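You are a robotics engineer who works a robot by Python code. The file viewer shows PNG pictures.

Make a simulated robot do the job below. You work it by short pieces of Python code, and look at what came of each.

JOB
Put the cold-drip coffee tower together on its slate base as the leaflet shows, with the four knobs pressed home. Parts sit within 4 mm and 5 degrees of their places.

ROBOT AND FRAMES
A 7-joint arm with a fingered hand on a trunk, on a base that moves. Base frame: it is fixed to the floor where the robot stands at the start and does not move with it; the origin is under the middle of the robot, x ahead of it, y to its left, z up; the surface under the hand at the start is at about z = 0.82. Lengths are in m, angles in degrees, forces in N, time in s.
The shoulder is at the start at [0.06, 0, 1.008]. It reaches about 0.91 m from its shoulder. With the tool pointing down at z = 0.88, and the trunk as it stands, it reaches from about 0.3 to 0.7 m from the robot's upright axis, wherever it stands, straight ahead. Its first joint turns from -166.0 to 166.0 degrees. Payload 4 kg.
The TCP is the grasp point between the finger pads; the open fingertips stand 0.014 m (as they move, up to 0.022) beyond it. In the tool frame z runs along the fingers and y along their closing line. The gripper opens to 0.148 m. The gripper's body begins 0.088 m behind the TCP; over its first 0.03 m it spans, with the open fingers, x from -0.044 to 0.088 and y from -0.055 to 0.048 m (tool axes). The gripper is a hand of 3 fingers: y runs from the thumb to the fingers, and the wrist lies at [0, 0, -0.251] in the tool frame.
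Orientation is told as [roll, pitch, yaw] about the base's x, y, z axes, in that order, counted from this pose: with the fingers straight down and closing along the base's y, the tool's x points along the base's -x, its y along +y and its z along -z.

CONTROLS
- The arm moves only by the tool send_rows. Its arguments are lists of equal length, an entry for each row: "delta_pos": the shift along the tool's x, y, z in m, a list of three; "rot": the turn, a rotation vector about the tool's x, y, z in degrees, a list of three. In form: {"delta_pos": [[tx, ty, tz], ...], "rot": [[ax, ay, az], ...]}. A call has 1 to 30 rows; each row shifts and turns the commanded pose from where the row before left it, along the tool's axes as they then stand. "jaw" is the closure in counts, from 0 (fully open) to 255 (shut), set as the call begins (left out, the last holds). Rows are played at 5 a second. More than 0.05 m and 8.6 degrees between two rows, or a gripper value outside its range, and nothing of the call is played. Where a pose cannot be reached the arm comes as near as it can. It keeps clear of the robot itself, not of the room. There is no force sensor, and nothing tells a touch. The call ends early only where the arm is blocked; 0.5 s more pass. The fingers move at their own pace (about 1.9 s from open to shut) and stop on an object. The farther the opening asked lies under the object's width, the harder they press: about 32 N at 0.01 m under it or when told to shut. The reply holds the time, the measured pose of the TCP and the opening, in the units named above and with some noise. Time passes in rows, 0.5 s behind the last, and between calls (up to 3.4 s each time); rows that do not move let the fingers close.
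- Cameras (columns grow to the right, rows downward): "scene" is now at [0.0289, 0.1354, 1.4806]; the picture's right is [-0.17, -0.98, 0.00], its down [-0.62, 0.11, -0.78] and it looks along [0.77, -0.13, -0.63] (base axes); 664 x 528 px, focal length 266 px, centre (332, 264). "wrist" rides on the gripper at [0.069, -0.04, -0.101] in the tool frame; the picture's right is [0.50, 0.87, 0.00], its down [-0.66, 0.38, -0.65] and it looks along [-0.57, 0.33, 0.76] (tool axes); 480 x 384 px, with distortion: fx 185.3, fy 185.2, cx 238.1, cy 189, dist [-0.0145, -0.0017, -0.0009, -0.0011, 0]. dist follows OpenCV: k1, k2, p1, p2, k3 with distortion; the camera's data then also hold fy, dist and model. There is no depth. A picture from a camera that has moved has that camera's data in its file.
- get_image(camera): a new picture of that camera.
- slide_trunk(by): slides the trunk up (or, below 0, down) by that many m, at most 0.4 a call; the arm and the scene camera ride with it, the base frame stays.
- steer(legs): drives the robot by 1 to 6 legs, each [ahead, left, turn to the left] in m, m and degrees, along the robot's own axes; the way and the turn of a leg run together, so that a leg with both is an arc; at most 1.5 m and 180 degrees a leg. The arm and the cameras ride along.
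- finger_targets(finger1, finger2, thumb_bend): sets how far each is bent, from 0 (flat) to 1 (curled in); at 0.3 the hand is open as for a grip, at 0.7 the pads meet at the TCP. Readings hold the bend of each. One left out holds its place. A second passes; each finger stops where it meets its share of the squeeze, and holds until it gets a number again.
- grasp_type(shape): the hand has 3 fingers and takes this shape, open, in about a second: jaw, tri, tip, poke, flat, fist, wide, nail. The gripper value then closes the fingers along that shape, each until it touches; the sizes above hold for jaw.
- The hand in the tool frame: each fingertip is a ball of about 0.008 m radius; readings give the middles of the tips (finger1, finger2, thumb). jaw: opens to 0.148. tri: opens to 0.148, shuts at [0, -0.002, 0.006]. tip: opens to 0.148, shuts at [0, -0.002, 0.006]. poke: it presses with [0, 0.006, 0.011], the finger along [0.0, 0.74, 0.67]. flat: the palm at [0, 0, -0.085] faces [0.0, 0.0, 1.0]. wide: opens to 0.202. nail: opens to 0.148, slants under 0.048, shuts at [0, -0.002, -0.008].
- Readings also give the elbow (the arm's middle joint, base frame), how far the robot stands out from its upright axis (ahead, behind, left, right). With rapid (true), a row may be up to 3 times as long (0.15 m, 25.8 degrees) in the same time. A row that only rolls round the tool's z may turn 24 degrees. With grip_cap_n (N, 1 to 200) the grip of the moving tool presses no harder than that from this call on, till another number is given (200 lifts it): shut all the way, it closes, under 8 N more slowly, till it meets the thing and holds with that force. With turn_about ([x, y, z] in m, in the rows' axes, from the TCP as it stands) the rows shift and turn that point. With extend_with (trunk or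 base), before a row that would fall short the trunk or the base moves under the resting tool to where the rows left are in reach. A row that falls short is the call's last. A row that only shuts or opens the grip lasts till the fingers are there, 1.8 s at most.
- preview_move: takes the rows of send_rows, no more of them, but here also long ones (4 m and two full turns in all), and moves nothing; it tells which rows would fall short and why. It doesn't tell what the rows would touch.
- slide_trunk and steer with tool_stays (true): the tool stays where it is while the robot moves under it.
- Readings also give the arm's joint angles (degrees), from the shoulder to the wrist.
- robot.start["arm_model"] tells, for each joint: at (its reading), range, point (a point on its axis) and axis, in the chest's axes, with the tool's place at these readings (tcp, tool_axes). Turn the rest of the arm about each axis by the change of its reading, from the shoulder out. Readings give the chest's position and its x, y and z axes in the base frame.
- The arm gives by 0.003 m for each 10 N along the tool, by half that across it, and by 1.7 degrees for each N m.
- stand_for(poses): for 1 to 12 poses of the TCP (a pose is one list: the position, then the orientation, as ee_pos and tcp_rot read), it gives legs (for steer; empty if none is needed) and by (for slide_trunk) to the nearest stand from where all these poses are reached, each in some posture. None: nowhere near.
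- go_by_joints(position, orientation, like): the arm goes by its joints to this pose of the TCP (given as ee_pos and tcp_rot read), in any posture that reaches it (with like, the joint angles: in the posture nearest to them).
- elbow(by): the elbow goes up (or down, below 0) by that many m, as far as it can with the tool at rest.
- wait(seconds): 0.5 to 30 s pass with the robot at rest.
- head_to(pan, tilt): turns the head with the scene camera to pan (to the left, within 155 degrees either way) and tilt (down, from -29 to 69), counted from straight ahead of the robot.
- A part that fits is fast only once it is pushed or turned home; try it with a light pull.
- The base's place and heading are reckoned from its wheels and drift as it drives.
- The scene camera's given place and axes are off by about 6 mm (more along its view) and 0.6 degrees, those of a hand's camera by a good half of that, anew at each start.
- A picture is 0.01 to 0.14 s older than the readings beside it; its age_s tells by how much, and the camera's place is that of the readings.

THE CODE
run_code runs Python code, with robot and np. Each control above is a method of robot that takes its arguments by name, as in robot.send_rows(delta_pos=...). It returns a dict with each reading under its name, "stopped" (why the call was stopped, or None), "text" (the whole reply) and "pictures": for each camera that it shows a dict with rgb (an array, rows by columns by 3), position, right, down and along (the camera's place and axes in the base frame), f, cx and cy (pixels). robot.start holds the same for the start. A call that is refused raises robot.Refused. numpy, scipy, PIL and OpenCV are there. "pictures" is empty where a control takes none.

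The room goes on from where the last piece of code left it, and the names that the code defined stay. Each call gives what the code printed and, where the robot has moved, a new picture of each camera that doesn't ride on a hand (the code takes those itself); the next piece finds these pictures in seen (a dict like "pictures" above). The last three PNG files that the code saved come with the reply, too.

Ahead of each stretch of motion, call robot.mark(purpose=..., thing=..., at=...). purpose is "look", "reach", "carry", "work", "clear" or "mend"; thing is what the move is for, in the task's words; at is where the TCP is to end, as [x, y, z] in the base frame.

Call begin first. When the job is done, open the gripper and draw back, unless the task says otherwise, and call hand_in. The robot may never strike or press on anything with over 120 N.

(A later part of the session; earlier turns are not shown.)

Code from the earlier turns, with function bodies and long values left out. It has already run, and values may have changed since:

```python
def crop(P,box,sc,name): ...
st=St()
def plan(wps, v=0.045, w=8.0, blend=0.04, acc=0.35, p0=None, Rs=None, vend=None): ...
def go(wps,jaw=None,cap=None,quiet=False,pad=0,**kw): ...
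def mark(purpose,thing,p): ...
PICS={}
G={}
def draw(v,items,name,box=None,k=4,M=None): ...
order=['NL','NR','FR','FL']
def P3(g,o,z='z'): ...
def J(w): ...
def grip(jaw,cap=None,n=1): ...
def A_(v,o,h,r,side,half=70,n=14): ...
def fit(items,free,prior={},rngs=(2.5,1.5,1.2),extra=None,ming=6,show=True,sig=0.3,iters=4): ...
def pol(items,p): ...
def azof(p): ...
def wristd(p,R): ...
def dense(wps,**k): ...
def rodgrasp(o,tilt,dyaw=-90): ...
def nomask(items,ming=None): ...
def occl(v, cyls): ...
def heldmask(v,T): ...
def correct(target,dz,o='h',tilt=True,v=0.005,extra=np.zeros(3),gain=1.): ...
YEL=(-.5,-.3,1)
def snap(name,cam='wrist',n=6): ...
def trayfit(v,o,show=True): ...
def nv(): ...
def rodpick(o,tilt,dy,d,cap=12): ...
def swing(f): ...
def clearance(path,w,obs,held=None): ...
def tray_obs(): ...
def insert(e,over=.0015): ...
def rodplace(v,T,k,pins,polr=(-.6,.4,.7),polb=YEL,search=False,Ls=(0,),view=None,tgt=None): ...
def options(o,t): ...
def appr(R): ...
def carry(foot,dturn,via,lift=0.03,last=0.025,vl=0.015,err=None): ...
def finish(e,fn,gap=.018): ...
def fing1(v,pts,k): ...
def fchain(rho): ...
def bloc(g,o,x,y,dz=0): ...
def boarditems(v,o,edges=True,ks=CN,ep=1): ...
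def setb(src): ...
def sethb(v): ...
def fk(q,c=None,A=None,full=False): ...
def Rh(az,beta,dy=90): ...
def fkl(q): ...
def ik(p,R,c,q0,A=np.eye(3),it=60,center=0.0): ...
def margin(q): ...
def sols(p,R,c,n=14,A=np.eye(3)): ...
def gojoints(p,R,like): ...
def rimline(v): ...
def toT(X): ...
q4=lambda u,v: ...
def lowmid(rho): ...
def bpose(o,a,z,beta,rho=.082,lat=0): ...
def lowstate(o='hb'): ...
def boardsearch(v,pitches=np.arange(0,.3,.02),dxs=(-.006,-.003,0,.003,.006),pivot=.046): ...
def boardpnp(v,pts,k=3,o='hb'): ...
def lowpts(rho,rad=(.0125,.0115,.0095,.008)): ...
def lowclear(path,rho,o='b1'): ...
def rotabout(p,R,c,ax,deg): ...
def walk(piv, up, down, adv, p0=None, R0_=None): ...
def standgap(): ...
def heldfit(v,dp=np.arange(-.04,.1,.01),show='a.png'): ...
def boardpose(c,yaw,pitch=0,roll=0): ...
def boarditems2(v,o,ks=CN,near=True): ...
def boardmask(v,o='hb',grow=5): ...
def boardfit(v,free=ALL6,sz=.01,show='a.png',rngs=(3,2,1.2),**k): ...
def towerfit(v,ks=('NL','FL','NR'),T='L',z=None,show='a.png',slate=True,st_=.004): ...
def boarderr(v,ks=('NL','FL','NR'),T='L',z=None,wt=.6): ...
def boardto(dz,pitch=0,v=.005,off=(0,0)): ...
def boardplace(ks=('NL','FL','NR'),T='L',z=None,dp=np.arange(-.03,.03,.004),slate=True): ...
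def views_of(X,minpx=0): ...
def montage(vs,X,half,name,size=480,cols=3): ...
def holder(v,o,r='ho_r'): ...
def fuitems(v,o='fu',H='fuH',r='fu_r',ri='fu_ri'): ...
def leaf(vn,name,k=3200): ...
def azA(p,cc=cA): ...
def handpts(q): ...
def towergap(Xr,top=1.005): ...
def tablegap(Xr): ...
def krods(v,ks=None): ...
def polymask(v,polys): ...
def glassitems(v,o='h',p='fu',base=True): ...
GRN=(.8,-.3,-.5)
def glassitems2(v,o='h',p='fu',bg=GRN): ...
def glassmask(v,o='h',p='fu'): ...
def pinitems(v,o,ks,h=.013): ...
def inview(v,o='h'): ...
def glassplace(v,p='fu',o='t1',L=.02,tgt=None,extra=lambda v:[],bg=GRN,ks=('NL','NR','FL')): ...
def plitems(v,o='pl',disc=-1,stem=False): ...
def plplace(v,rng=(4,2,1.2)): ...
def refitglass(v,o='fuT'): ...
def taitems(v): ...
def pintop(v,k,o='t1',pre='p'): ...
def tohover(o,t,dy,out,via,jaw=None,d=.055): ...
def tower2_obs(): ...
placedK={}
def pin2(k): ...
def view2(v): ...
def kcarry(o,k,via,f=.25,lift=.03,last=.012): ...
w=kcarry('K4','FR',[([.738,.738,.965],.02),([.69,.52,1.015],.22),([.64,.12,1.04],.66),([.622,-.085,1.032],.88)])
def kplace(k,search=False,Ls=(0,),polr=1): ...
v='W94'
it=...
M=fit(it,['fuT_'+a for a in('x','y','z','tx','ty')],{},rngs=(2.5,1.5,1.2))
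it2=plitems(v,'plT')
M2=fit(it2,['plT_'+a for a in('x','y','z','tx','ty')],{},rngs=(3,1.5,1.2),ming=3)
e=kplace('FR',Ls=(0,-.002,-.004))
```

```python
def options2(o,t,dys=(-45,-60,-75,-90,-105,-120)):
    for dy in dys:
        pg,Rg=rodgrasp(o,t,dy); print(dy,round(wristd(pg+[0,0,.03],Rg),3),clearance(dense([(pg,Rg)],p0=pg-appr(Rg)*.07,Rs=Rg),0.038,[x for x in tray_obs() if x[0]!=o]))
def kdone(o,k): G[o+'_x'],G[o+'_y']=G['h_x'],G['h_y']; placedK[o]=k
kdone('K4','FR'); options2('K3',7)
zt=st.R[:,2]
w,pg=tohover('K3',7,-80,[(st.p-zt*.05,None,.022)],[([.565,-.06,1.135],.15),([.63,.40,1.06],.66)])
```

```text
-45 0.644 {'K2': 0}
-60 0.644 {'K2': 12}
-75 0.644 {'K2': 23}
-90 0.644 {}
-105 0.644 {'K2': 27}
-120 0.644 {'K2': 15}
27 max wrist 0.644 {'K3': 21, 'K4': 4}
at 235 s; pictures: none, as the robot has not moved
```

```python
w,pg=tohover('K3',7,-90,[(st.p-zt*.062,None,.022)],[([.555,-.05,1.145],.15),([.63,.40,1.06],.66)])
mark('clear','short rod',w[0][0]); grip(J(.038))
mark('reach','short rod',pg); go(w,blend=.035)
d=trayfit(nv(),'K3'); assert np.linalg.norm(d)<.003
rodpick('K3',7,-90,d,cap=10); print('in-hand tilt',np.degrees(np.arccos(-st.ha[2])))
snap('S_a5','scene'); crop(PICS['S_a5'],(440,195,560,325),8,'c.png')
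w=kcarry('K3','FL',[([.737,.68,.965],.02),([.69,.49,1.015],.24),([.635,.10,1.04],.76)])
```

```text
28 max wrist 0.643 {'K3': 21, 'K4': 4}
t 236.3 tcp [ 0.5814 -0.21    1.0818] err mm [ 4.2  0.3 -1.5] deg [ 0.16 -0.21  0.05] w 0.0383 J [36.3, 55.3, -46.0, 50.4, 41.1, 71.5, -18.6] chest z 1.1476  
  tips [[0.024, 0.0137, 0.006], [-0.0237, 0.0125, 0.0057], [-0.0006, -0.0257, 0.0062]] centre [0.0005 0.001  0.006 ] rho 0.0267 [0.6, 0.6, 0.6]
t 242.3 tcp [0.7452 0.6936 0.9783] err mm [0.6 2.8 1.4] deg [ 0.17  0.11 -0.09] w 0.0388 J [-39.6, 64.2, -21.8, 40.9, 21.0, 70.4, -7.0] chest z 1.1481  
seen offset mm [0.661  1.7506 0.    ] n 56
t 243.8 tcp [0.7481 0.6922 0.9228] err mm [-0.1  0.   2.3] deg [ 0.06 -0.41  0.25] w 0.0388 J [-39.4, 68.1, -20.7, 43.1, 21.0, 64.0, -8.1] chest z 1.1481  
seen offset mm [1.0059 1.5514 0.    ] n 56
rod - grip point mm [0.4184 2.4807] z 0.9175393156513184
t 244.3 tcp [0.7499 0.6953 0.9235] err mm [1.2 0.6 3. ] deg [ 0.06 -0.41  0.25] w 0.0388 J [-39.4, 68.8, -20.7, 41.5, 21.0, 64.8, -7.6] chest z 1.1481  
t 246.2 tcp [0.7497 0.6949 0.9232] err mm [1.1 0.3 2.7] deg [ 0.06 -0.41  0.25] w 0.0167 J [-39.4, 68.8, -20.7, 41.6, 21.0, 64.7, -7.7] chest z 1.1481  
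  tips [[0.0133, 0.0084, 0.005], [-0.012, 0.0061, 0.0051], [0.0001, -0.0141, 0.0056]] centre [0.0013 0.0003 0.0052] rho 0.0145 [0.66, 0.68, 0.65]
h_x=0.7509(0.2) h_y=0.6955(0.1) h_z=0.8245(0.4) h_tx=-0.0101(2.8) h_ty=0.0018(1.7) | n 76 med 0.11 rms 0.23
axis - grip mm (tool) [ 0.443  -0.6846 -0.0915] z0 0.8245
in hand: foot [ 0.0006 -0.011   0.0978] axis [ 0.0016  0.1216 -0.9926]
grip [0.0008 0.0003 0.006 ] L 0.09245404329037057
in-hand tilt 6.985168071184984
max wrist dist 0.643
25 {'pinFL': 10}
at 246 s; pictures: scene, a.png, b.png, c.png
```

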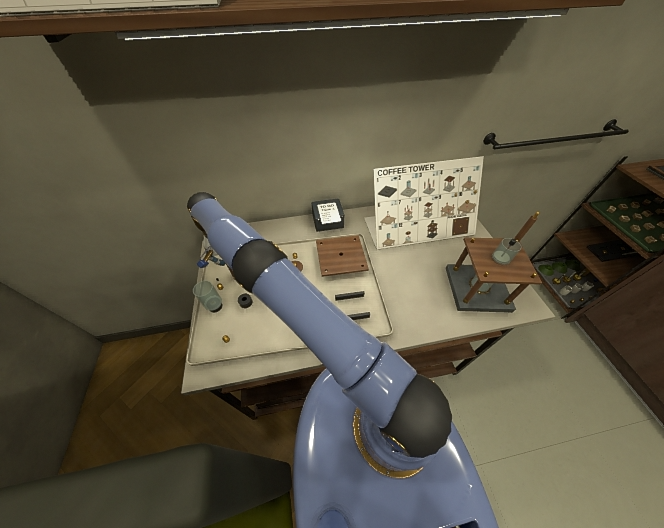

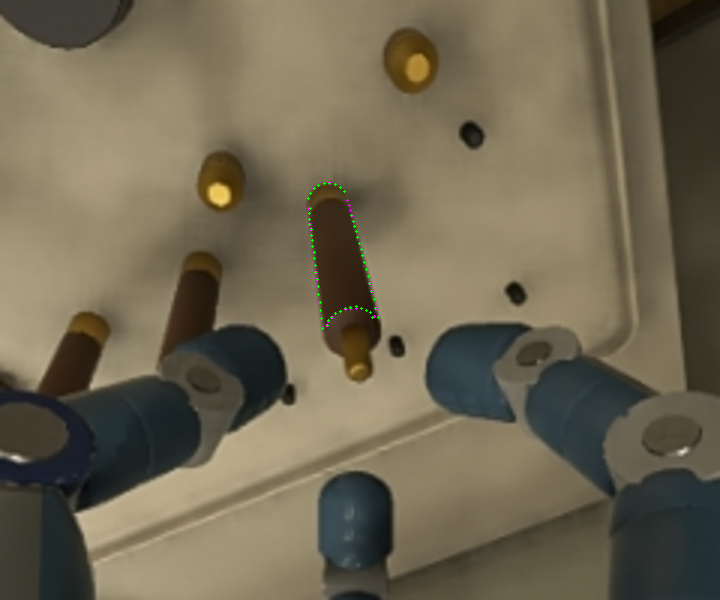

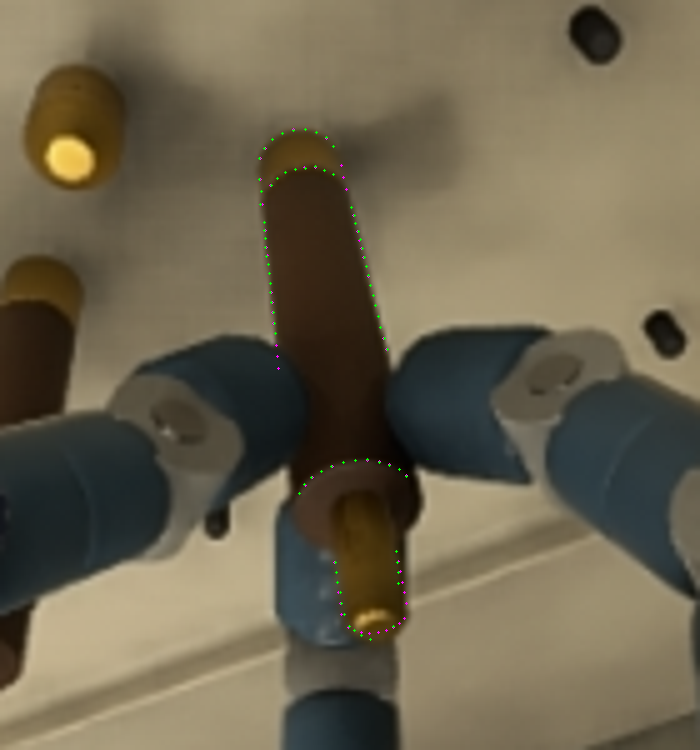

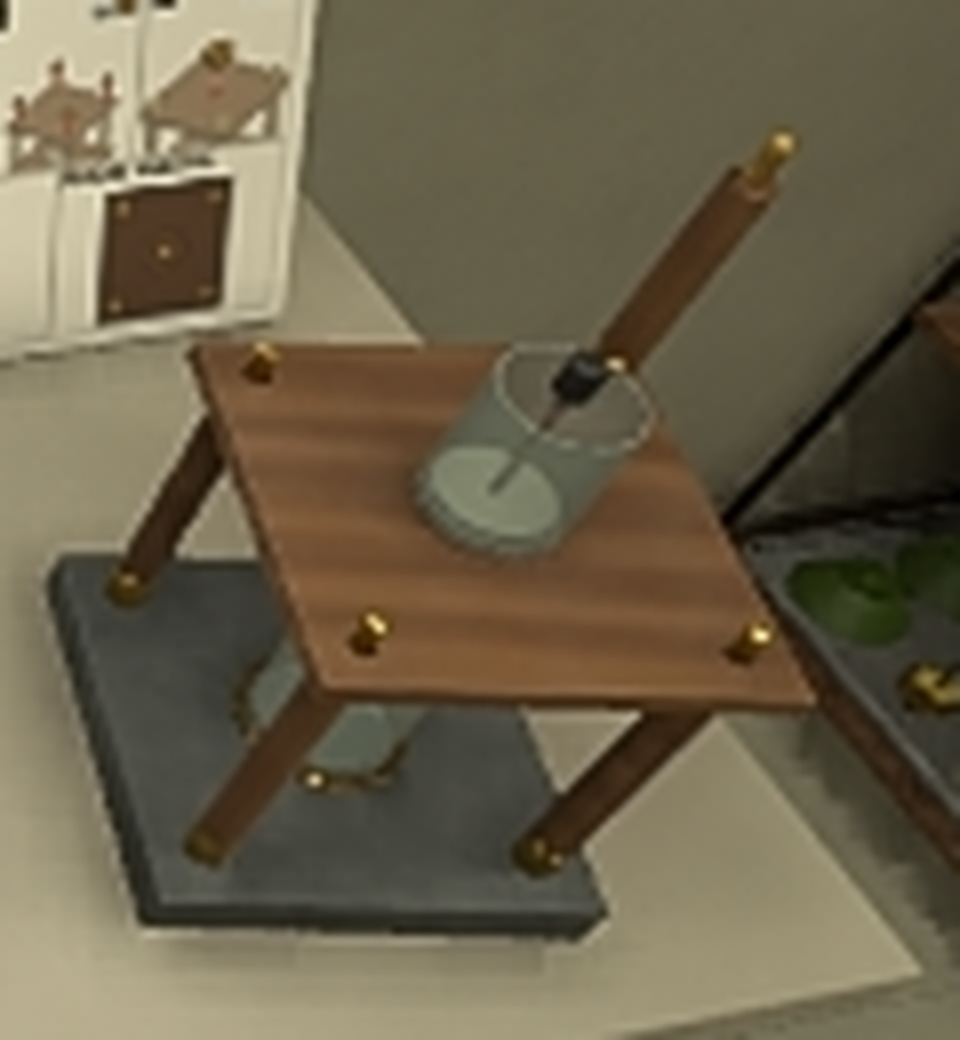

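```python
mark('carry','short rod',w[-1][0]-[0,0,.0235]); go(w,blend=.035)
e=kplace('FL',search=.075); print('in-hand tilt',np.degrees(np.arccos(-st.ha[2])))
```

```text
t 251.7 tcp [ 0.6129 -0.0834  1.1119] err mm [ 0.5  0.8 -0.5] deg [ 0.34 -0.41 -0.05] w 0.0158 J [22.9, 47.3, -46.3, 59.1, 34.3, 80.2, -17.2] chest z 1.1479  
h_x=0.6141(0.1) h_y=-0.0821(0.2) h_z=1.0133(0.3) h_tx=-0.0053(1.5) h_ty=-0.0175(2.7) | n 76 med 0.22 rms 0.37
axis - grip mm (tool) [ 0.4412 -0.014   0.0032] z0 1.0136
W100_tx=-0.0007(0.2) W100_ty=0.0002(0.3) W100_tz=-0.0004(0.3) | n 93 med 0.13 rms 0.20
in hand: foot [ 0.0018 -0.009   0.0982] axis [-0.0062  0.1002 -0.995 ]
pin - foot mm [ -0.4  -3.3 -22.4] tilt deg [-0.37 -1.  ] moved in hand mm 1.4
in-hand tilt 5.759170125376241
at 252 s; pictures: scene, a.png
```

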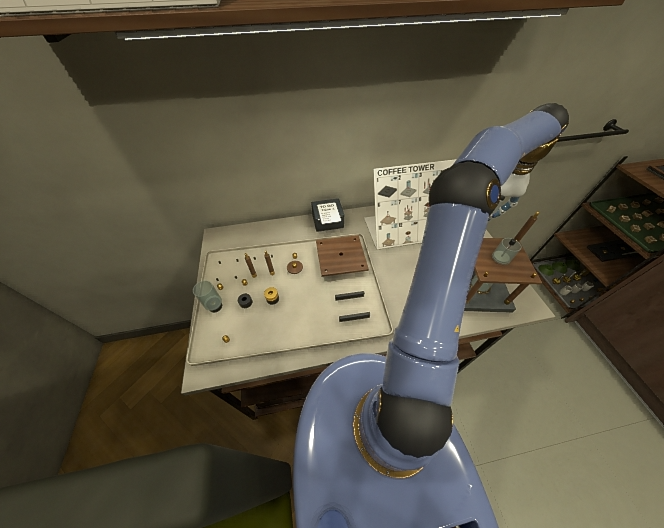

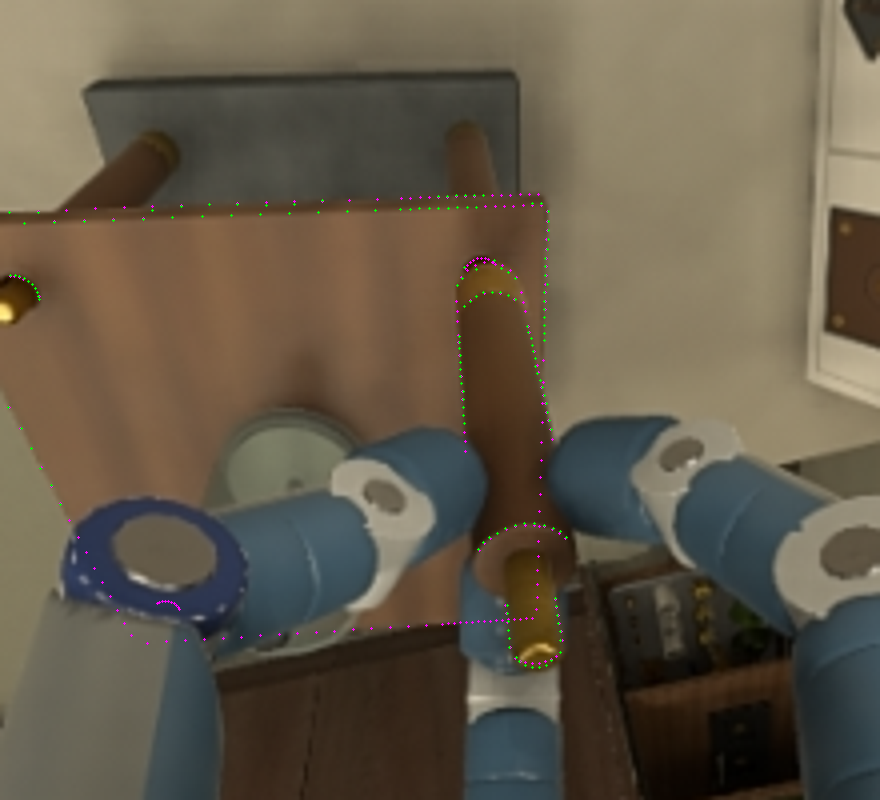

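```python
correct(P3(G,'h')+e,max(0,-e[2]-.018)); e=kplace('FL')
```

```text
shift mm [-0.4 -3.3 -4.4] turn deg 1.07
t 252.4 tcp [ 0.6127 -0.0843  1.1072] err mm [ 0.1  1.6 -0.8] deg [ 0.13 -0.46 -0.14] w 0.0162 J [21.8, 47.1, -46.7, 60.6, 33.7, 78.3, -17.3] chest z 1.1479  
h_x=0.6150(0.1) h_y=-0.0850(0.2) h_z=1.0088(0.3) h_tx=-0.0114(1.5) h_ty=0.0019(2.6) | n 75 med 0.19 rms 0.36
axis - grip mm (tool) [ 0.1549 -0.0049 -0.0019] z0 1.0086
W101_tx=-0.0010(0.2) W101_ty=0.0002(0.2) W101_tz=0.0004(0.3) | n 99 med 0.13 rms 0.20
in hand: foot [ 0.0024 -0.0084  0.0981] axis [-0.0154  0.0932 -0.9955]
pin - foot mm [ -1.   -0.4 -18.7] tilt deg [-0.69  0.13] moved in hand mm 0.9
at 252 s; pictures: scene, a.png
```

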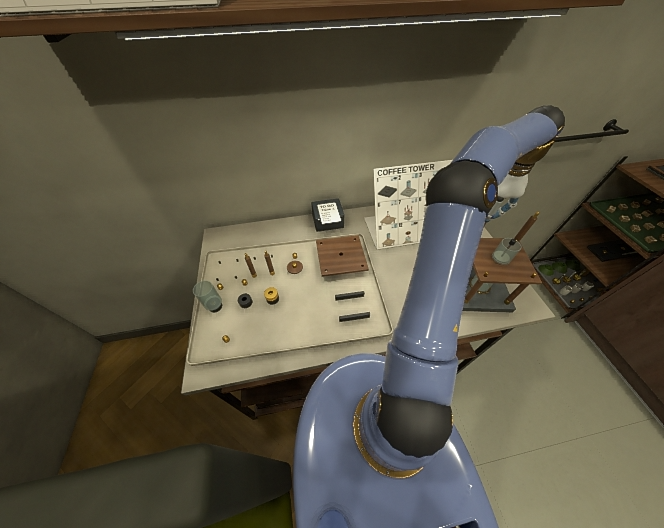

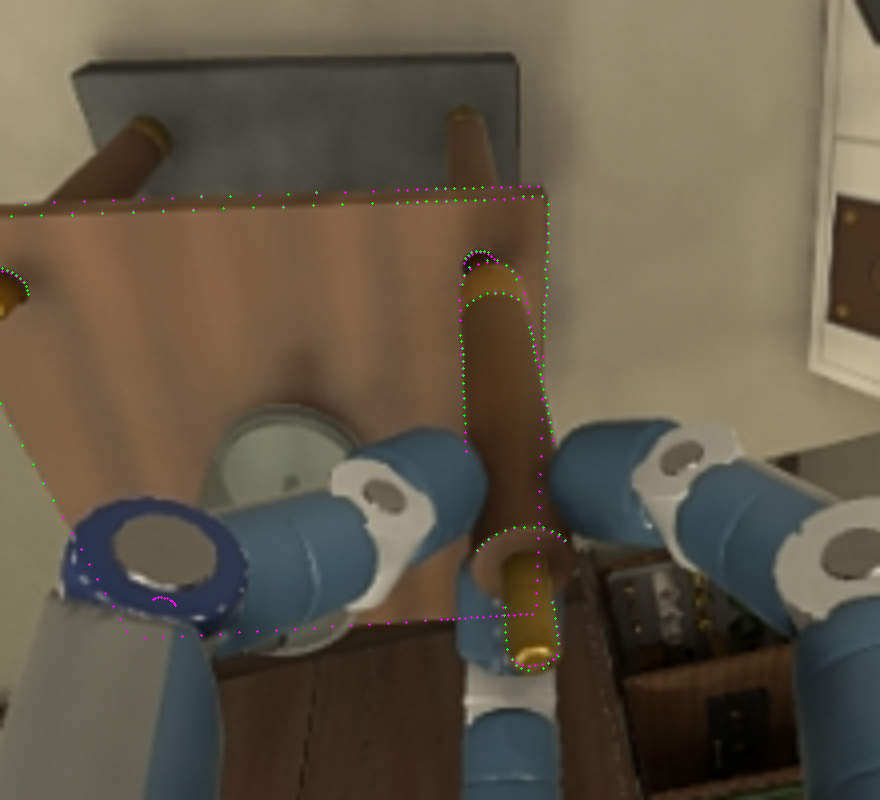

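```python
insert(e*[1.4,1.2,1],over=.001); e=kplace('FL',Ls=(0,-.002,-.004,-.008,-.012),search=.025)
```

```text
t 253.7 tcp [ 0.6147 -0.0846  1.089 ] err mm [3.  1.6 0.7] deg [ 0.06 -0.53 -0.14] w 0.0164 J [21.4, 47.8, -46.1, 63.0, 34.0, 75.4, -17.8] chest z 1.148  
h_x=0.6151(0.1) h_y=-0.0855(0.2) h_z=0.9908(0.3) h_tx=0.0052(1.4) h_ty=0.0077(2.6) | n 77 med 0.16 rms 0.29
axis - grip mm (tool) [0.3294 0.1205 0.0099] z0 0.9899
W102_tx=-0.0019(0.2) W102_ty=-0.0001(0.2) W102_tz=0.0002(0.2) | n 94 med 0.12 rms 0.19
in hand: foot [ 0.001  -0.009   0.0971] axis [ 0.0008  0.1029 -0.9947]
pin - foot mm [-0.2  0.4 -0.5] tilt deg [0.29 0.45] moved in hand mm 1.8
at 254 s; pictures: scene, a.png
```

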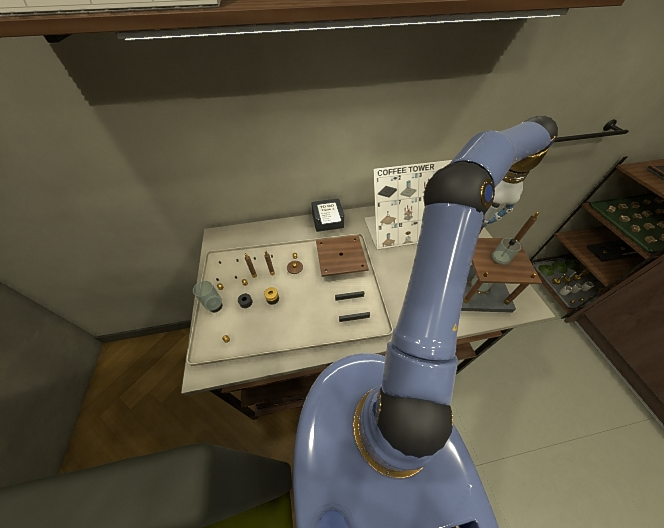

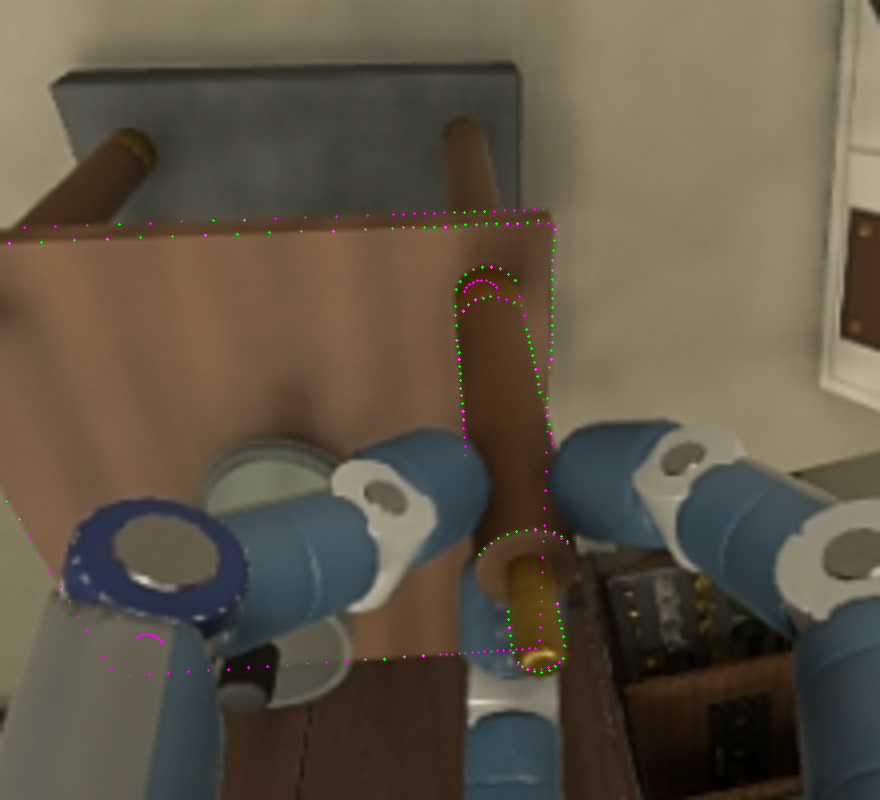

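```python
kdone('K3','FL'); options2('K2',3,(-75,-90,-105)); zt=st.R[:,2]
w,pg=tohover('K2',3,-90,[(st.p-zt*.06,None,.022)],[([.615,.06,1.14],.17),([.67,.40,1.06],.68)])
mark('clear','short rod',w[0][0]); grip(J(.038))
mark('reach','short rod',pg); go(w,blend=.035)
d=trayfit(nv(),'K2'); assert np.linalg.norm(d)<.003
rodpick('K2',3,-90,d,cap=10); print('in-hand tilt',np.degrees(np.arccos(-st.ha[2])))
snap('S_a6','scene'); crop(PICS['S_a6'],(440,195,560,325),8,'c.png')
w=kcarry('K2','NR',[([.725,.615,.965],.02),([.64,.44,1.015],.24),([.485,.12,1.045],.66),([.435,-.07,1.04],.9)])
```

```text
-75 0.626 {'K1': 26}
-90 0.626 {}
-105 0.626 {'K1': 26}
23 max wrist 0.629 {'K2': 21, 'K3': 5}
t 255.1 tcp [ 0.6137 -0.0849  1.0864] err mm [ 2.1  1.3 -1.9] deg [ 0.13 -0.46 -0.14] w 0.037 J [21.3, 47.8, -46.1, 63.2, 34.0, 75.3, -17.9] chest z 1.1479  
  tips [[0.0241, 0.0146, 0.0053], [-0.023, 0.0132, 0.0057], [-0.0001, -0.0254, 0.0059]] centre [0.0009 0.0013 0.0056] rho 0.0267 [0.6, 0.6, 0.6]
t 260.1 tcp [0.7444 0.6303 0.979 ] err mm [0.3 2.6 1.9] deg [ 0.23 -0.22  0.13] w 0.0368 J [-37.2, 59.6, -23.4, 50.6, 21.7, 69.8, -9.3] chest z 1.148  
seen offset mm [-0.244   1.0495  0.    ] n 59
t 261.8 tcp [0.7478 0.6287 0.9218] err mm [2.1 1.4 1.2] deg [ 0.46 -0.26  0.19] w 0.0368 J [-37.5, 64.4, -24.4, 51.9, 24.5, 64.6, -10.8] chest z 1.1479  
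seen offset mm [0.3927 1.6208 0.    ] n 56
rod - grip point mm [-1.6846  1.4778] z 0.9155245129060952
t 262.3 tcp [0.7464 0.6313 0.9223] err mm [2.4 2.4 1.7] deg [ 0.42 -0.39  0.19] w 0.0368 J [-37.9, 64.2, -24.4, 52.3, 24.5, 64.4, -10.6] chest z 1.1479  
t 263.8 tcp [0.7464 0.6311 0.922 ] err mm [2.3 2.2 1.4] deg [ 0.37 -0.3   0.19] w 0.0128 J [-37.9, 64.2, -24.4, 52.3, 24.5, 64.4, -10.7] chest z 1.1478  
  tips [[0.0122, 0.0076, 0.0063], [-0.0143, 0.0081, 0.0063], [0.0, -0.0128, 0.0058]] centre [-0.0012  0.0017  0.0061] rho 0.0146 [0.67, 0.66, 0.67]
h_x=0.7475(0.2) h_y=0.6313(0.1) h_z=0.8248(0.4) h_tx=0.0013(2.6) h_ty=-0.0013(1.8) | n 77 med 0.09 rms 0.28
axis - grip mm (tool) [-0.0257 -0.2829 -0.0159] z0 0.8245
in hand: foot [-0.0009 -0.0038  0.0971] axis [ 0.0001  0.0564 -0.9984]
grip [-0.0009  0.0014  0.006 ] L 0.09128391378125417
in-hand tilt 3.2354646642615332
max wrist dist 0.624
27 {'pinNR': 10}
at 264 s; pictures: scene, a.png, b.png, c.png
```

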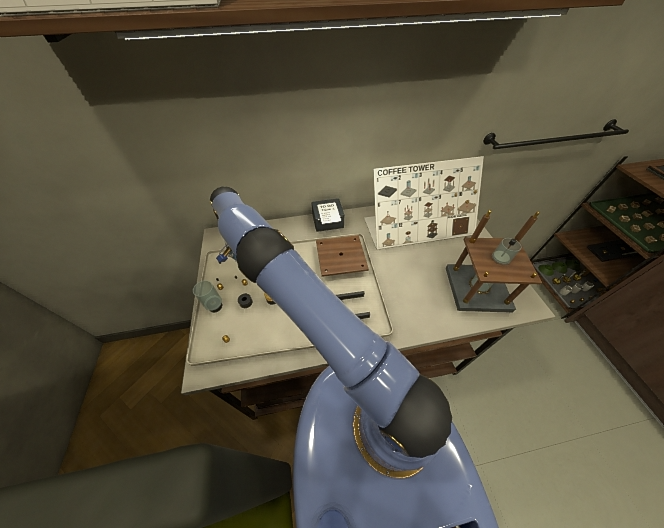

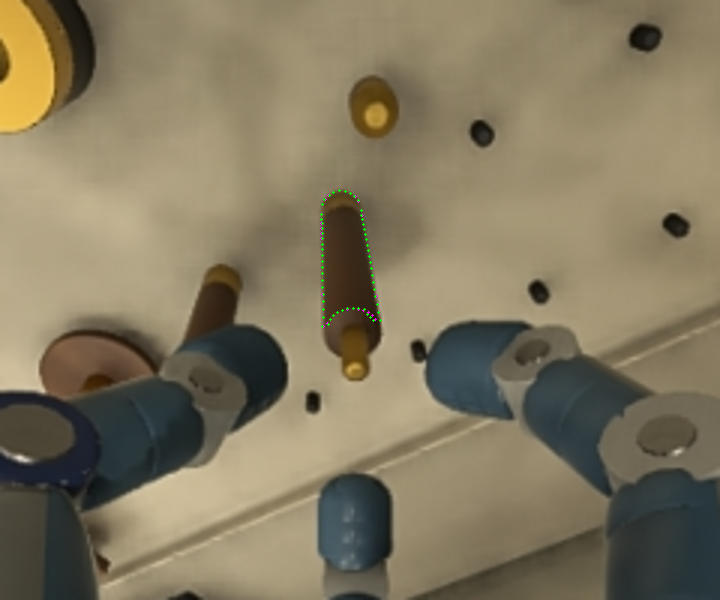

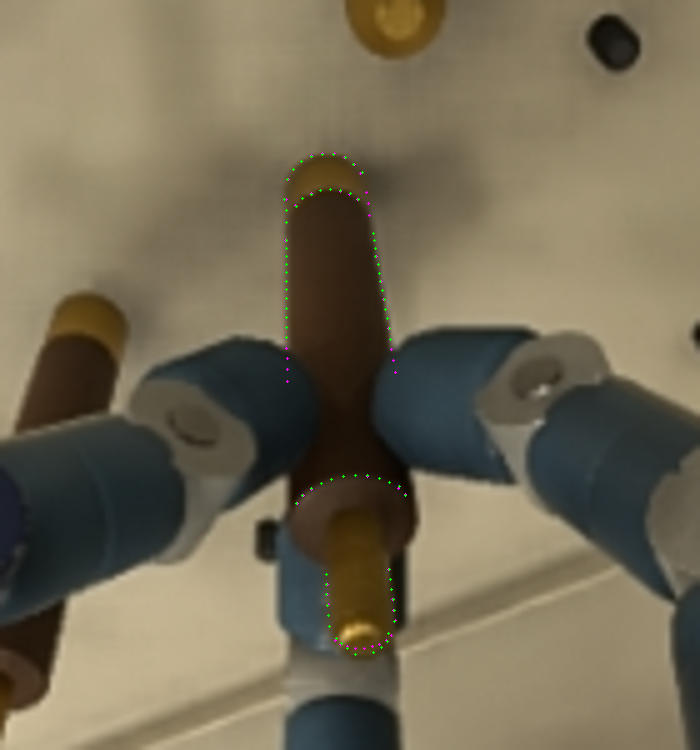

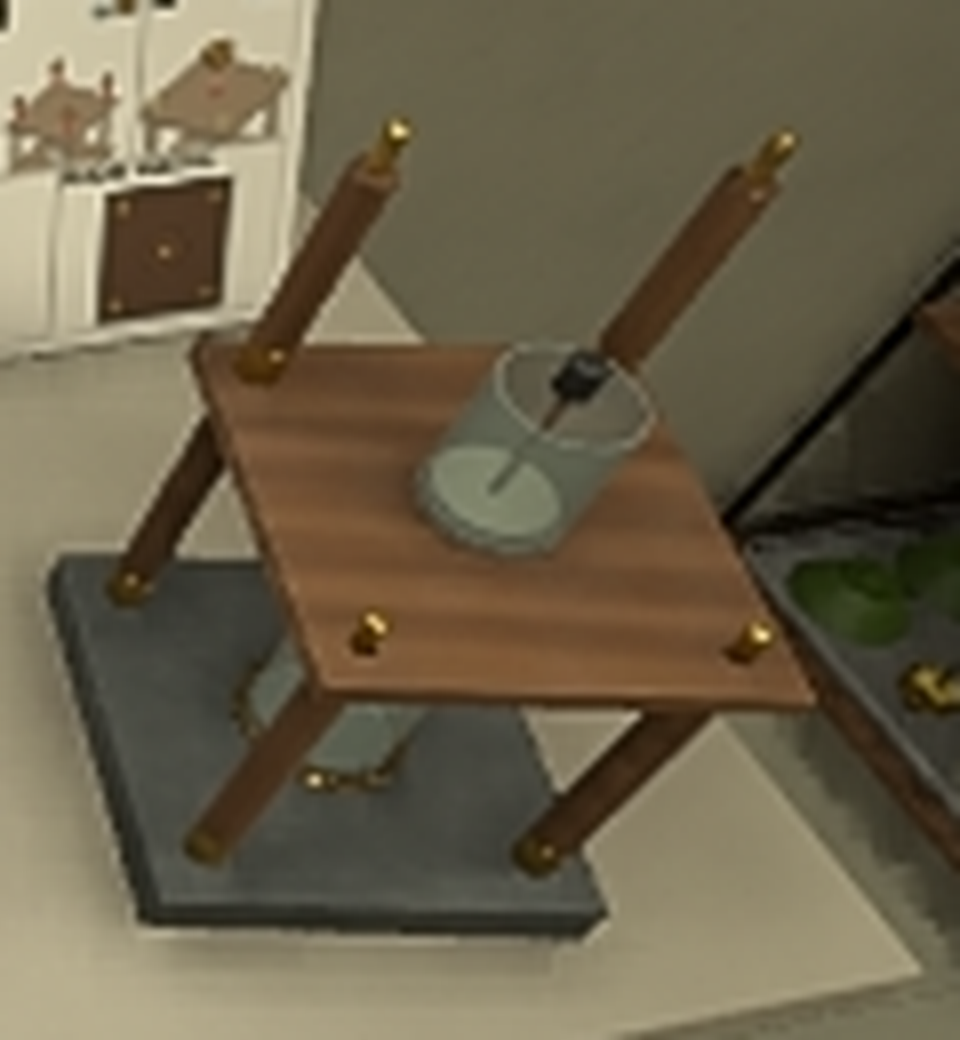

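```python
mark('carry','short rod',w[-1][0]-[0,0,.0235]); go(w,blend=.035)
e=kplace('NR',search=.05); print('in-hand tilt',np.degrees(np.arccos(-st.ha[2])))
```

```text
t 269.5 tcp [ 0.4541 -0.1789  1.1081] err mm [ 1.   1.  -3.1] deg [ 0.25 -0.2   0.04] w 0.0129 J [36.8, 48.5, -53.8, 62.0, 38.3, 83.4, -19.8] chest z 1.1479  
h_x=0.4549(0.1) h_y=-0.1812(0.2) h_z=1.0118(0.3) h_tx=-0.0094(1.8) h_ty=-0.0041(2.3) | n 70 med 0.11 rms 0.22
axis - grip mm (tool) [-0.1938  0.1268  0.0041] z0 1.0111
W106_tx=-0.0008(0.3) W106_ty=0.0001(0.3) W106_tz=0.0006(0.3) | n 46 med 0.08 rms 0.16
in hand: foot [-0.0006 -0.002   0.0966] axis [-0.0052  0.0392 -0.9992]
pin - foot mm [ -1.6  -1.6 -21.9] tilt deg [-0.59 -0.22] moved in hand mm 0.8
in-hand tilt 2.264560991127092
at 270 s; pictures: scene, a.png
```

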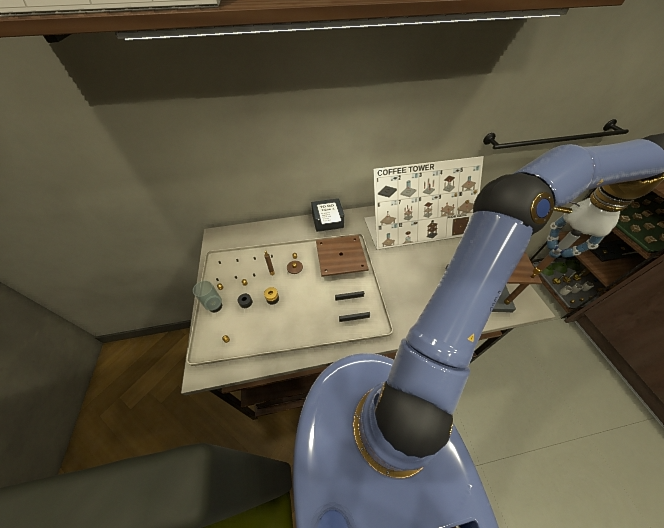

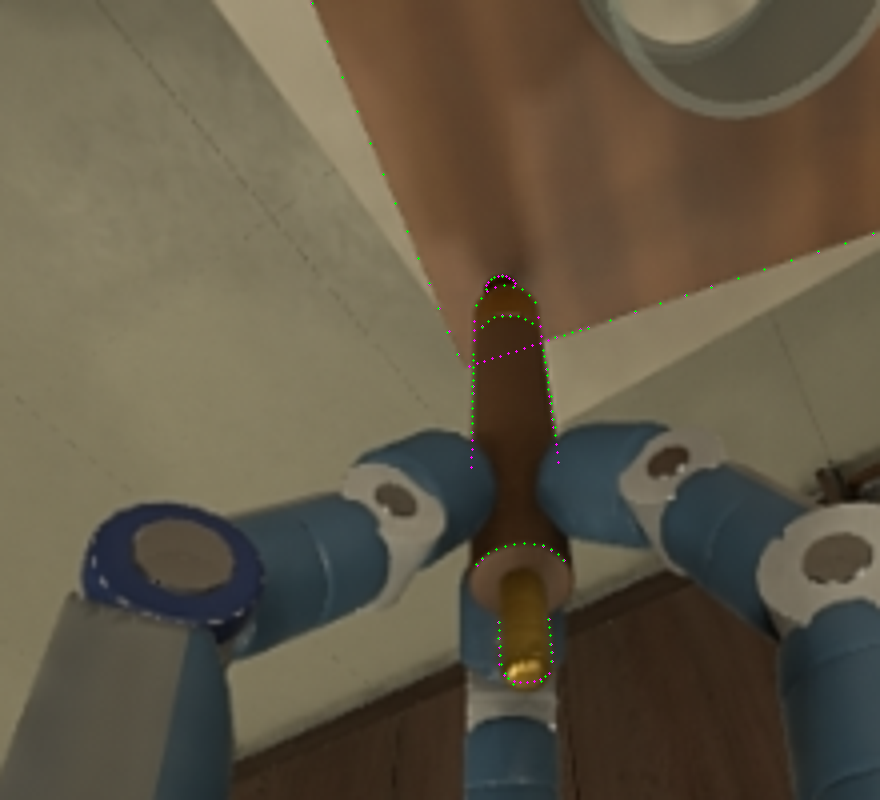

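```python
e=finish(e,lambda:kplace('NR')); e=kplace('NR',Ls=(0,-.002,-.004,-.008,-.012),search=.025)
```

```text
shift mm [-1.6 -1.6 -3.9] turn deg 0.62
t 270.1 tcp [ 0.4541 -0.1811  1.1051] err mm [ 1.5 -0.1 -2.3] deg [ 0.1  -0.08  0.14] w 0.0129 J [36.5, 48.7, -53.9, 62.4, 38.0, 82.6, -19.8] chest z 1.1479  
h_x=0.4538(0.2) h_y=-0.1836(0.2) h_z=1.0091(0.3) h_tx=0.0018(1.8) h_ty=0.0037(2.4) | n 72 med 0.12 rms 0.31
axis - grip mm (tool) [-0.0316  0.0126  0.0008] z0 1.0086
W107_tx=-0.0005(0.3) W107_ty=0.0004(0.3) W107_tz=0.0006(0.3) | n 50 med 0.07 rms 0.16
in hand: foot [-0.0005 -0.0021  0.0961] axis [-0.005   0.0384 -0.9993]
pin - foot mm [ -0.7   0.4 -19.2] tilt deg [0.05 0.22] moved in hand mm 0.5
t 271.4 tcp [ 0.455  -0.1791  1.0876] err mm [2.9 1.7 0.9] deg [-0.03 -0.26  0.24] w 0.013 J [35.9, 49.1, -53.3, 65.2, 38.2, 79.7, -20.5] chest z 1.148  
h_x=0.4539(0.1) h_y=-0.1820(0.2) h_z=0.9916(0.3) h_tx=0.0026(1.8) h_ty=0.0047(2.4) | n 74 med 0.11 rms 0.33
axis - grip mm (tool) [ 0.0668  0.0032 -0.0004] z0 0.9920
W108_tx=-0.0013(0.2) W108_ty=-0.0002(0.3) W108_tz=0.0005(0.2) | n 42 med 0.06 rms 0.10
in hand: foot [-0.0005 -0.0023  0.0956] axis [-0.0033  0.0408 -0.9992]
pin - foot mm [-0.  -0.5 -1.6] tilt deg [0.12 0.29] moved in hand mm 0.6
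at 271 s; pictures: scene, a.png
```

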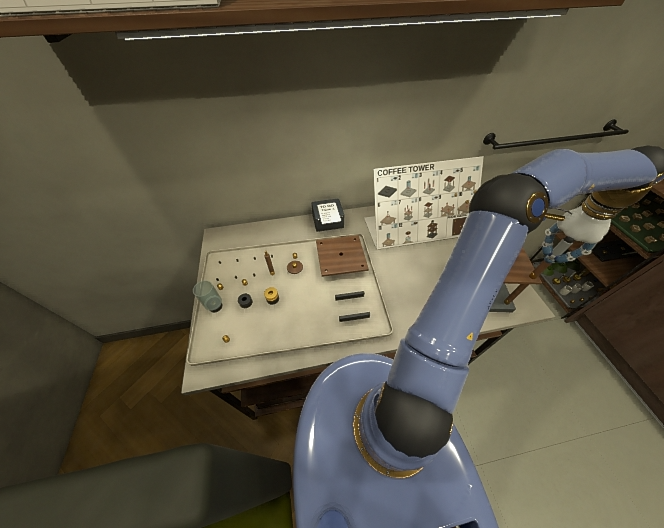

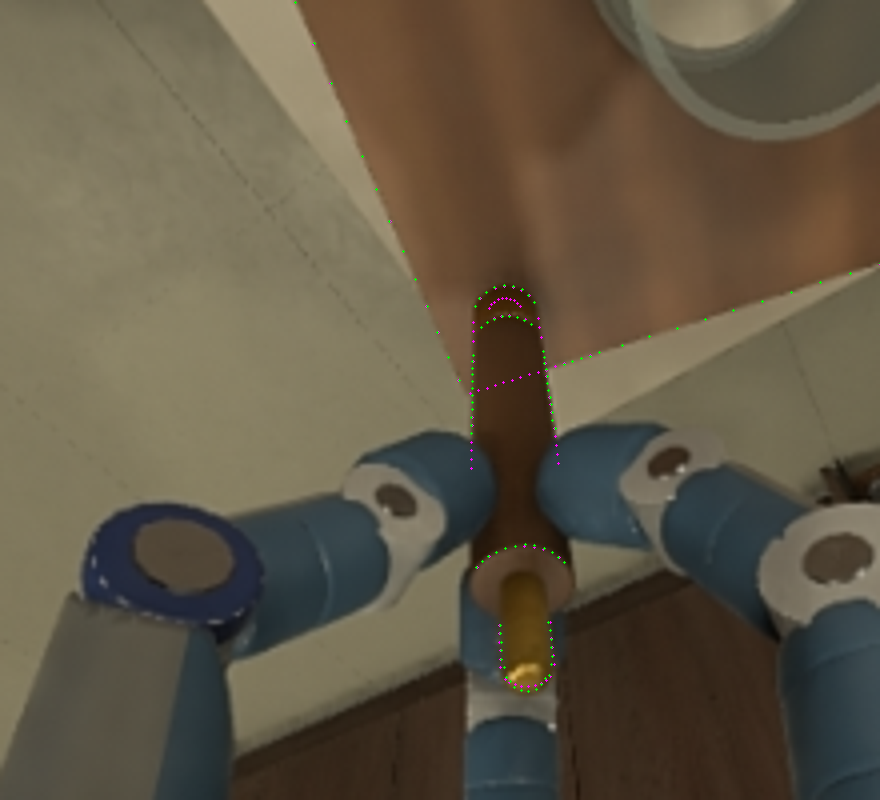

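```python
kdone('K2','NR'); zt=st.R[:,2]
w,pg=tohover('K1',0,-90,[(st.p-zt*.062,None,.022)],[([.485,-.02,1.145],.17),([.63,.34,1.06],.66)])
mark('clear','short rod',w[0][0]); grip(J(.038))
mark('reach','short rod',pg); go(w,blend=.035)
d=trayfit(nv(),'K1'); assert np.linalg.norm(d)<.003
rodpick('K1',0,-90,d,cap=10); print('in-hand tilt',np.degrees(np.arccos(-st.ha[2])))
snap('S_a7','scene'); crop(PICS['S_a7'],(440,195,570,325),8,'c.png')
w=kcarry('K1','NL',[([.715,.53,.92],.05),([.60,.29,1.01],.42),([.505,.04,1.04],.85)])
```

```text
25 max wrist 0.615 {'K1': 21, 'K2': 6}
t 272.8 tcp [ 0.4532 -0.1786  1.0852] err mm [ 1.1  2.2 -1.5] deg [ 0.14 -0.17  0.14] w 0.0376 J [35.9, 49.2, -53.3, 65.3, 38.3, 79.6, -20.6] chest z 1.1479  
  tips [[0.0225, 0.0126, 0.0063], [-0.0235, 0.0134, 0.0064], [0.0, -0.0267, 0.0062]] centre [-0.0007 -0.0002  0.0063] rho 0.0265 [0.6, 0.6, 0.59]
t 278.2 tcp [0.7444 0.5646 0.9765] err mm [ 1.5  0.6 -0.7] deg [ 0.02 -0.32 -0.12] w 0.0377 J [-36.1, 57.2, -29.9, 58.0, 26.4, 70.3, -12.6] chest z 1.148  
seen offset mm [0.7957 0.4182 0.    ] n 59
t 279.9 tcp [0.7402 0.5661 0.9202] err mm [-1.7  1.9 -2.4] deg [-0.07 -0.27  0.08] w 0.0377 J [-36.4, 61.3, -29.3, 60.6, 28.4, 64.6, -14.1] chest z 1.1473  
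seen offset mm [-0.2339  0.6379  0.    ] n 56
rod - grip point mm [ 2.456 -0.974] z 0.9148326968993612
t 280.4 tcp [0.7435 0.5636 0.9224] err mm [-0.9  0.4 -0.2] deg [ 0.02 -0.23  0.08] w 0.0377 J [-36.0, 61.5, -29.3, 59.6, 28.4, 65.3, -14.1] chest z 1.1473  
t 281.9 tcp [0.7435 0.5641 0.9219] err mm [-0.8  0.9 -0.7] deg [-0.07 -0.27  0.08] w 0.0157 J [-36.0, 61.6, -29.3, 59.6, 28.4, 65.2, -14.1] chest z 1.1473  
  tips [[0.012, 0.0069, 0.0061], [-0.0119, 0.0063, 0.0056], [-0.0002, -0.0157, 0.0046]] centre [ 0.0002 -0.0013  0.0054] rho 0.0144 [0.67, 0.67, 0.65]
h_x=0.7434(0.2) h_y=0.5643(0.2) h_z=0.8249(0.4) h_tx=-0.0175(2.3) h_ty=-0.0087(2.0) | n 82 med 0.12 rms 0.21
axis - grip mm (tool) [ 0.2974 -1.668   0.0009] z0 0.8245
in hand: foot [0.0002 0.0003 0.097 ] axis [-0.0014 -0.0201 -0.9998]
grip [ 0.0001 -0.0015  0.006 ] L 0.09099838350862272
in-hand tilt 1.1543248276121296
max wrist dist 0.610
22 {'pinNL': 10}
at 282 s; pictures: scene, a.png, b.png, c.png
```

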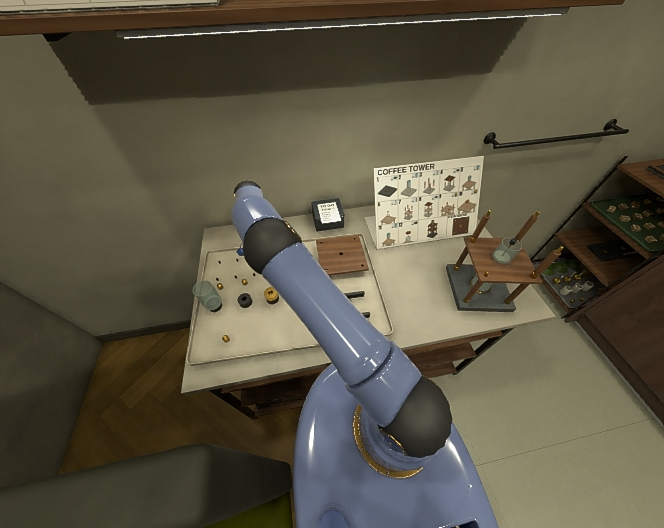

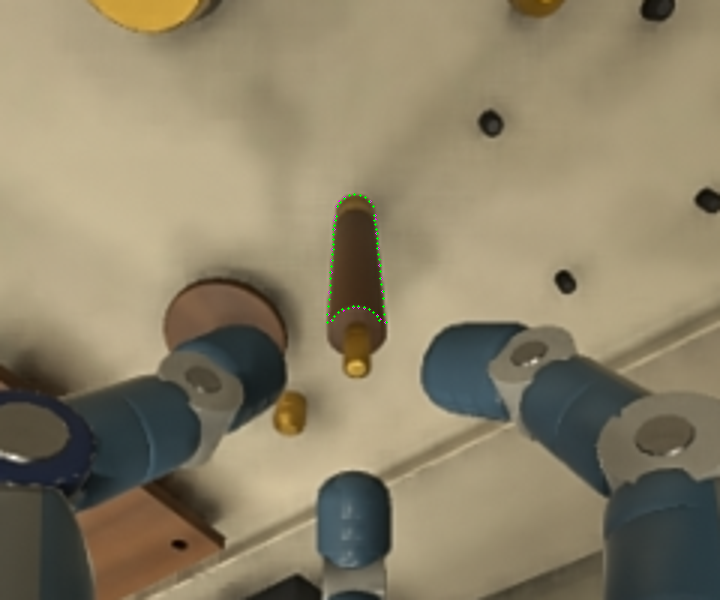

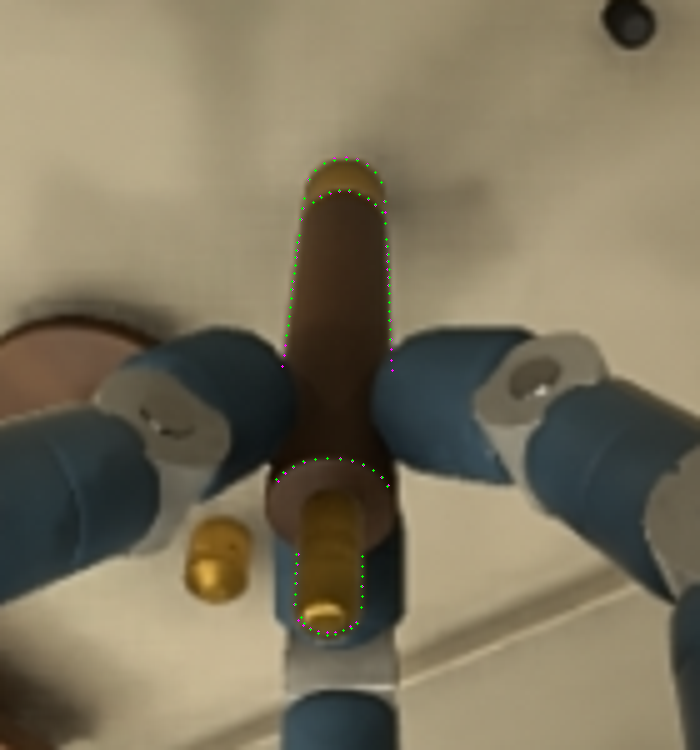

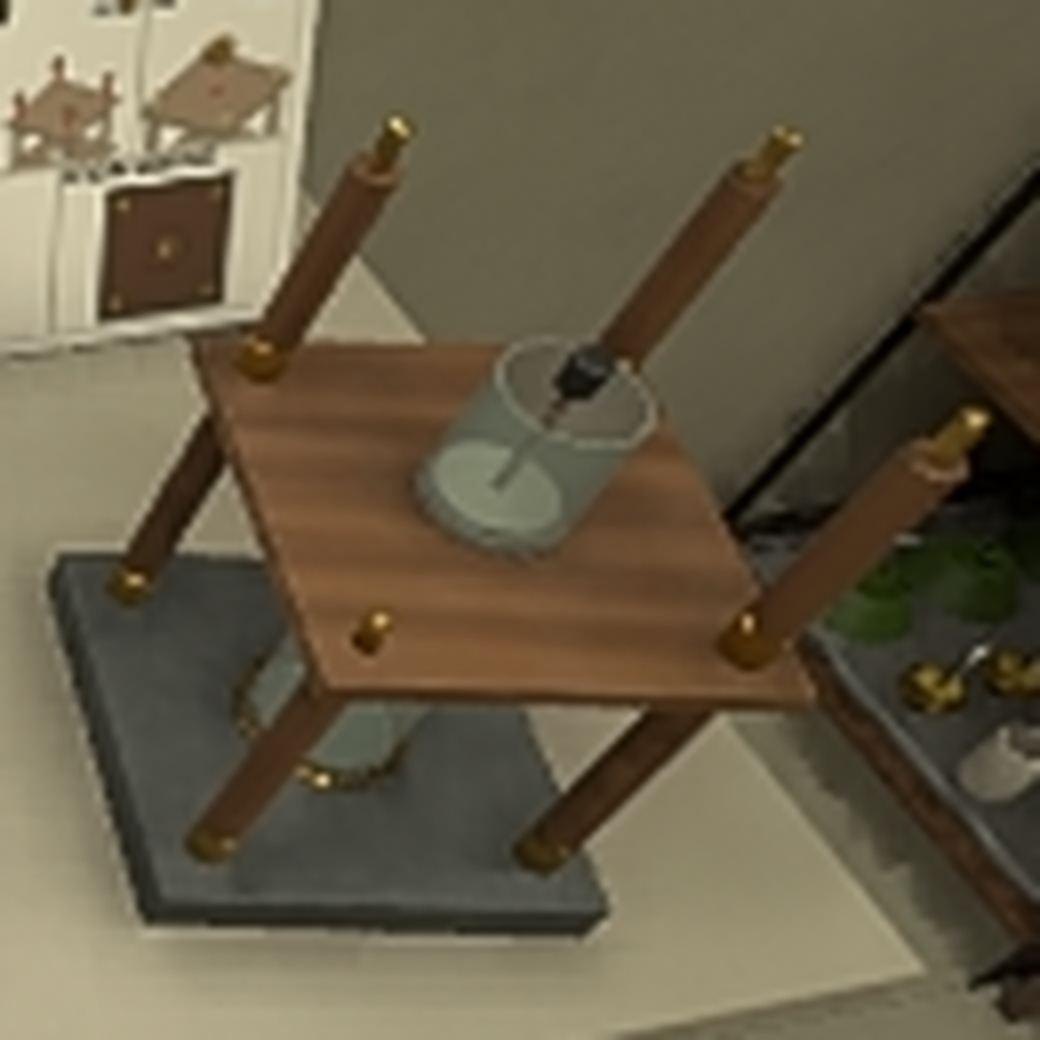

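```python
mark('carry','short rod',w[-1][0]-[0,0,.0235]); go(w,blend=.035)
e=kplace('NL',search=.05); print('in-hand tilt',np.degrees(np.arccos(-st.ha[2]))); crop(PICS[[k for k in PICS if k[0]=='W'][-1]],(0,0,480,384),3,'b.png')
```

```text
t 286.7 tcp [ 0.4887 -0.0539  1.1099] err mm [ 2.8  0.7 -1.1] deg [ 0.06 -0.02  0.01] w 0.0163 J [14.4, 36.4, -57.9, 84.7, 30.9, 77.0, -22.4] chest z 1.1488  
h_x=0.4882(0.1) h_y=-0.0544(0.2) h_z=1.0143(0.3) h_tx=-0.0070(1.6) h_ty=0.0189(2.4) | n 74 med 0.14 rms 0.30
axis - grip mm (tool) [-0.085  0.065 -0.001] z0 1.0137
W112_tx=0.0000(0.3) W112_ty=0.0004(0.2) W112_tz=0.0001(0.3) | n 84 med 0.11 rms 0.17
in hand: foot [-0.0005  0.0017  0.0963] axis [ 0.0064 -0.0346 -0.9994]
pin - foot mm [ -3.5  -0.2 -23.9] tilt deg [-0.34  1.1 ] moved in hand mm 2.1
in-hand tilt 2.0180380243228244
at 287 s; pictures: scene, a.png, b.png
```

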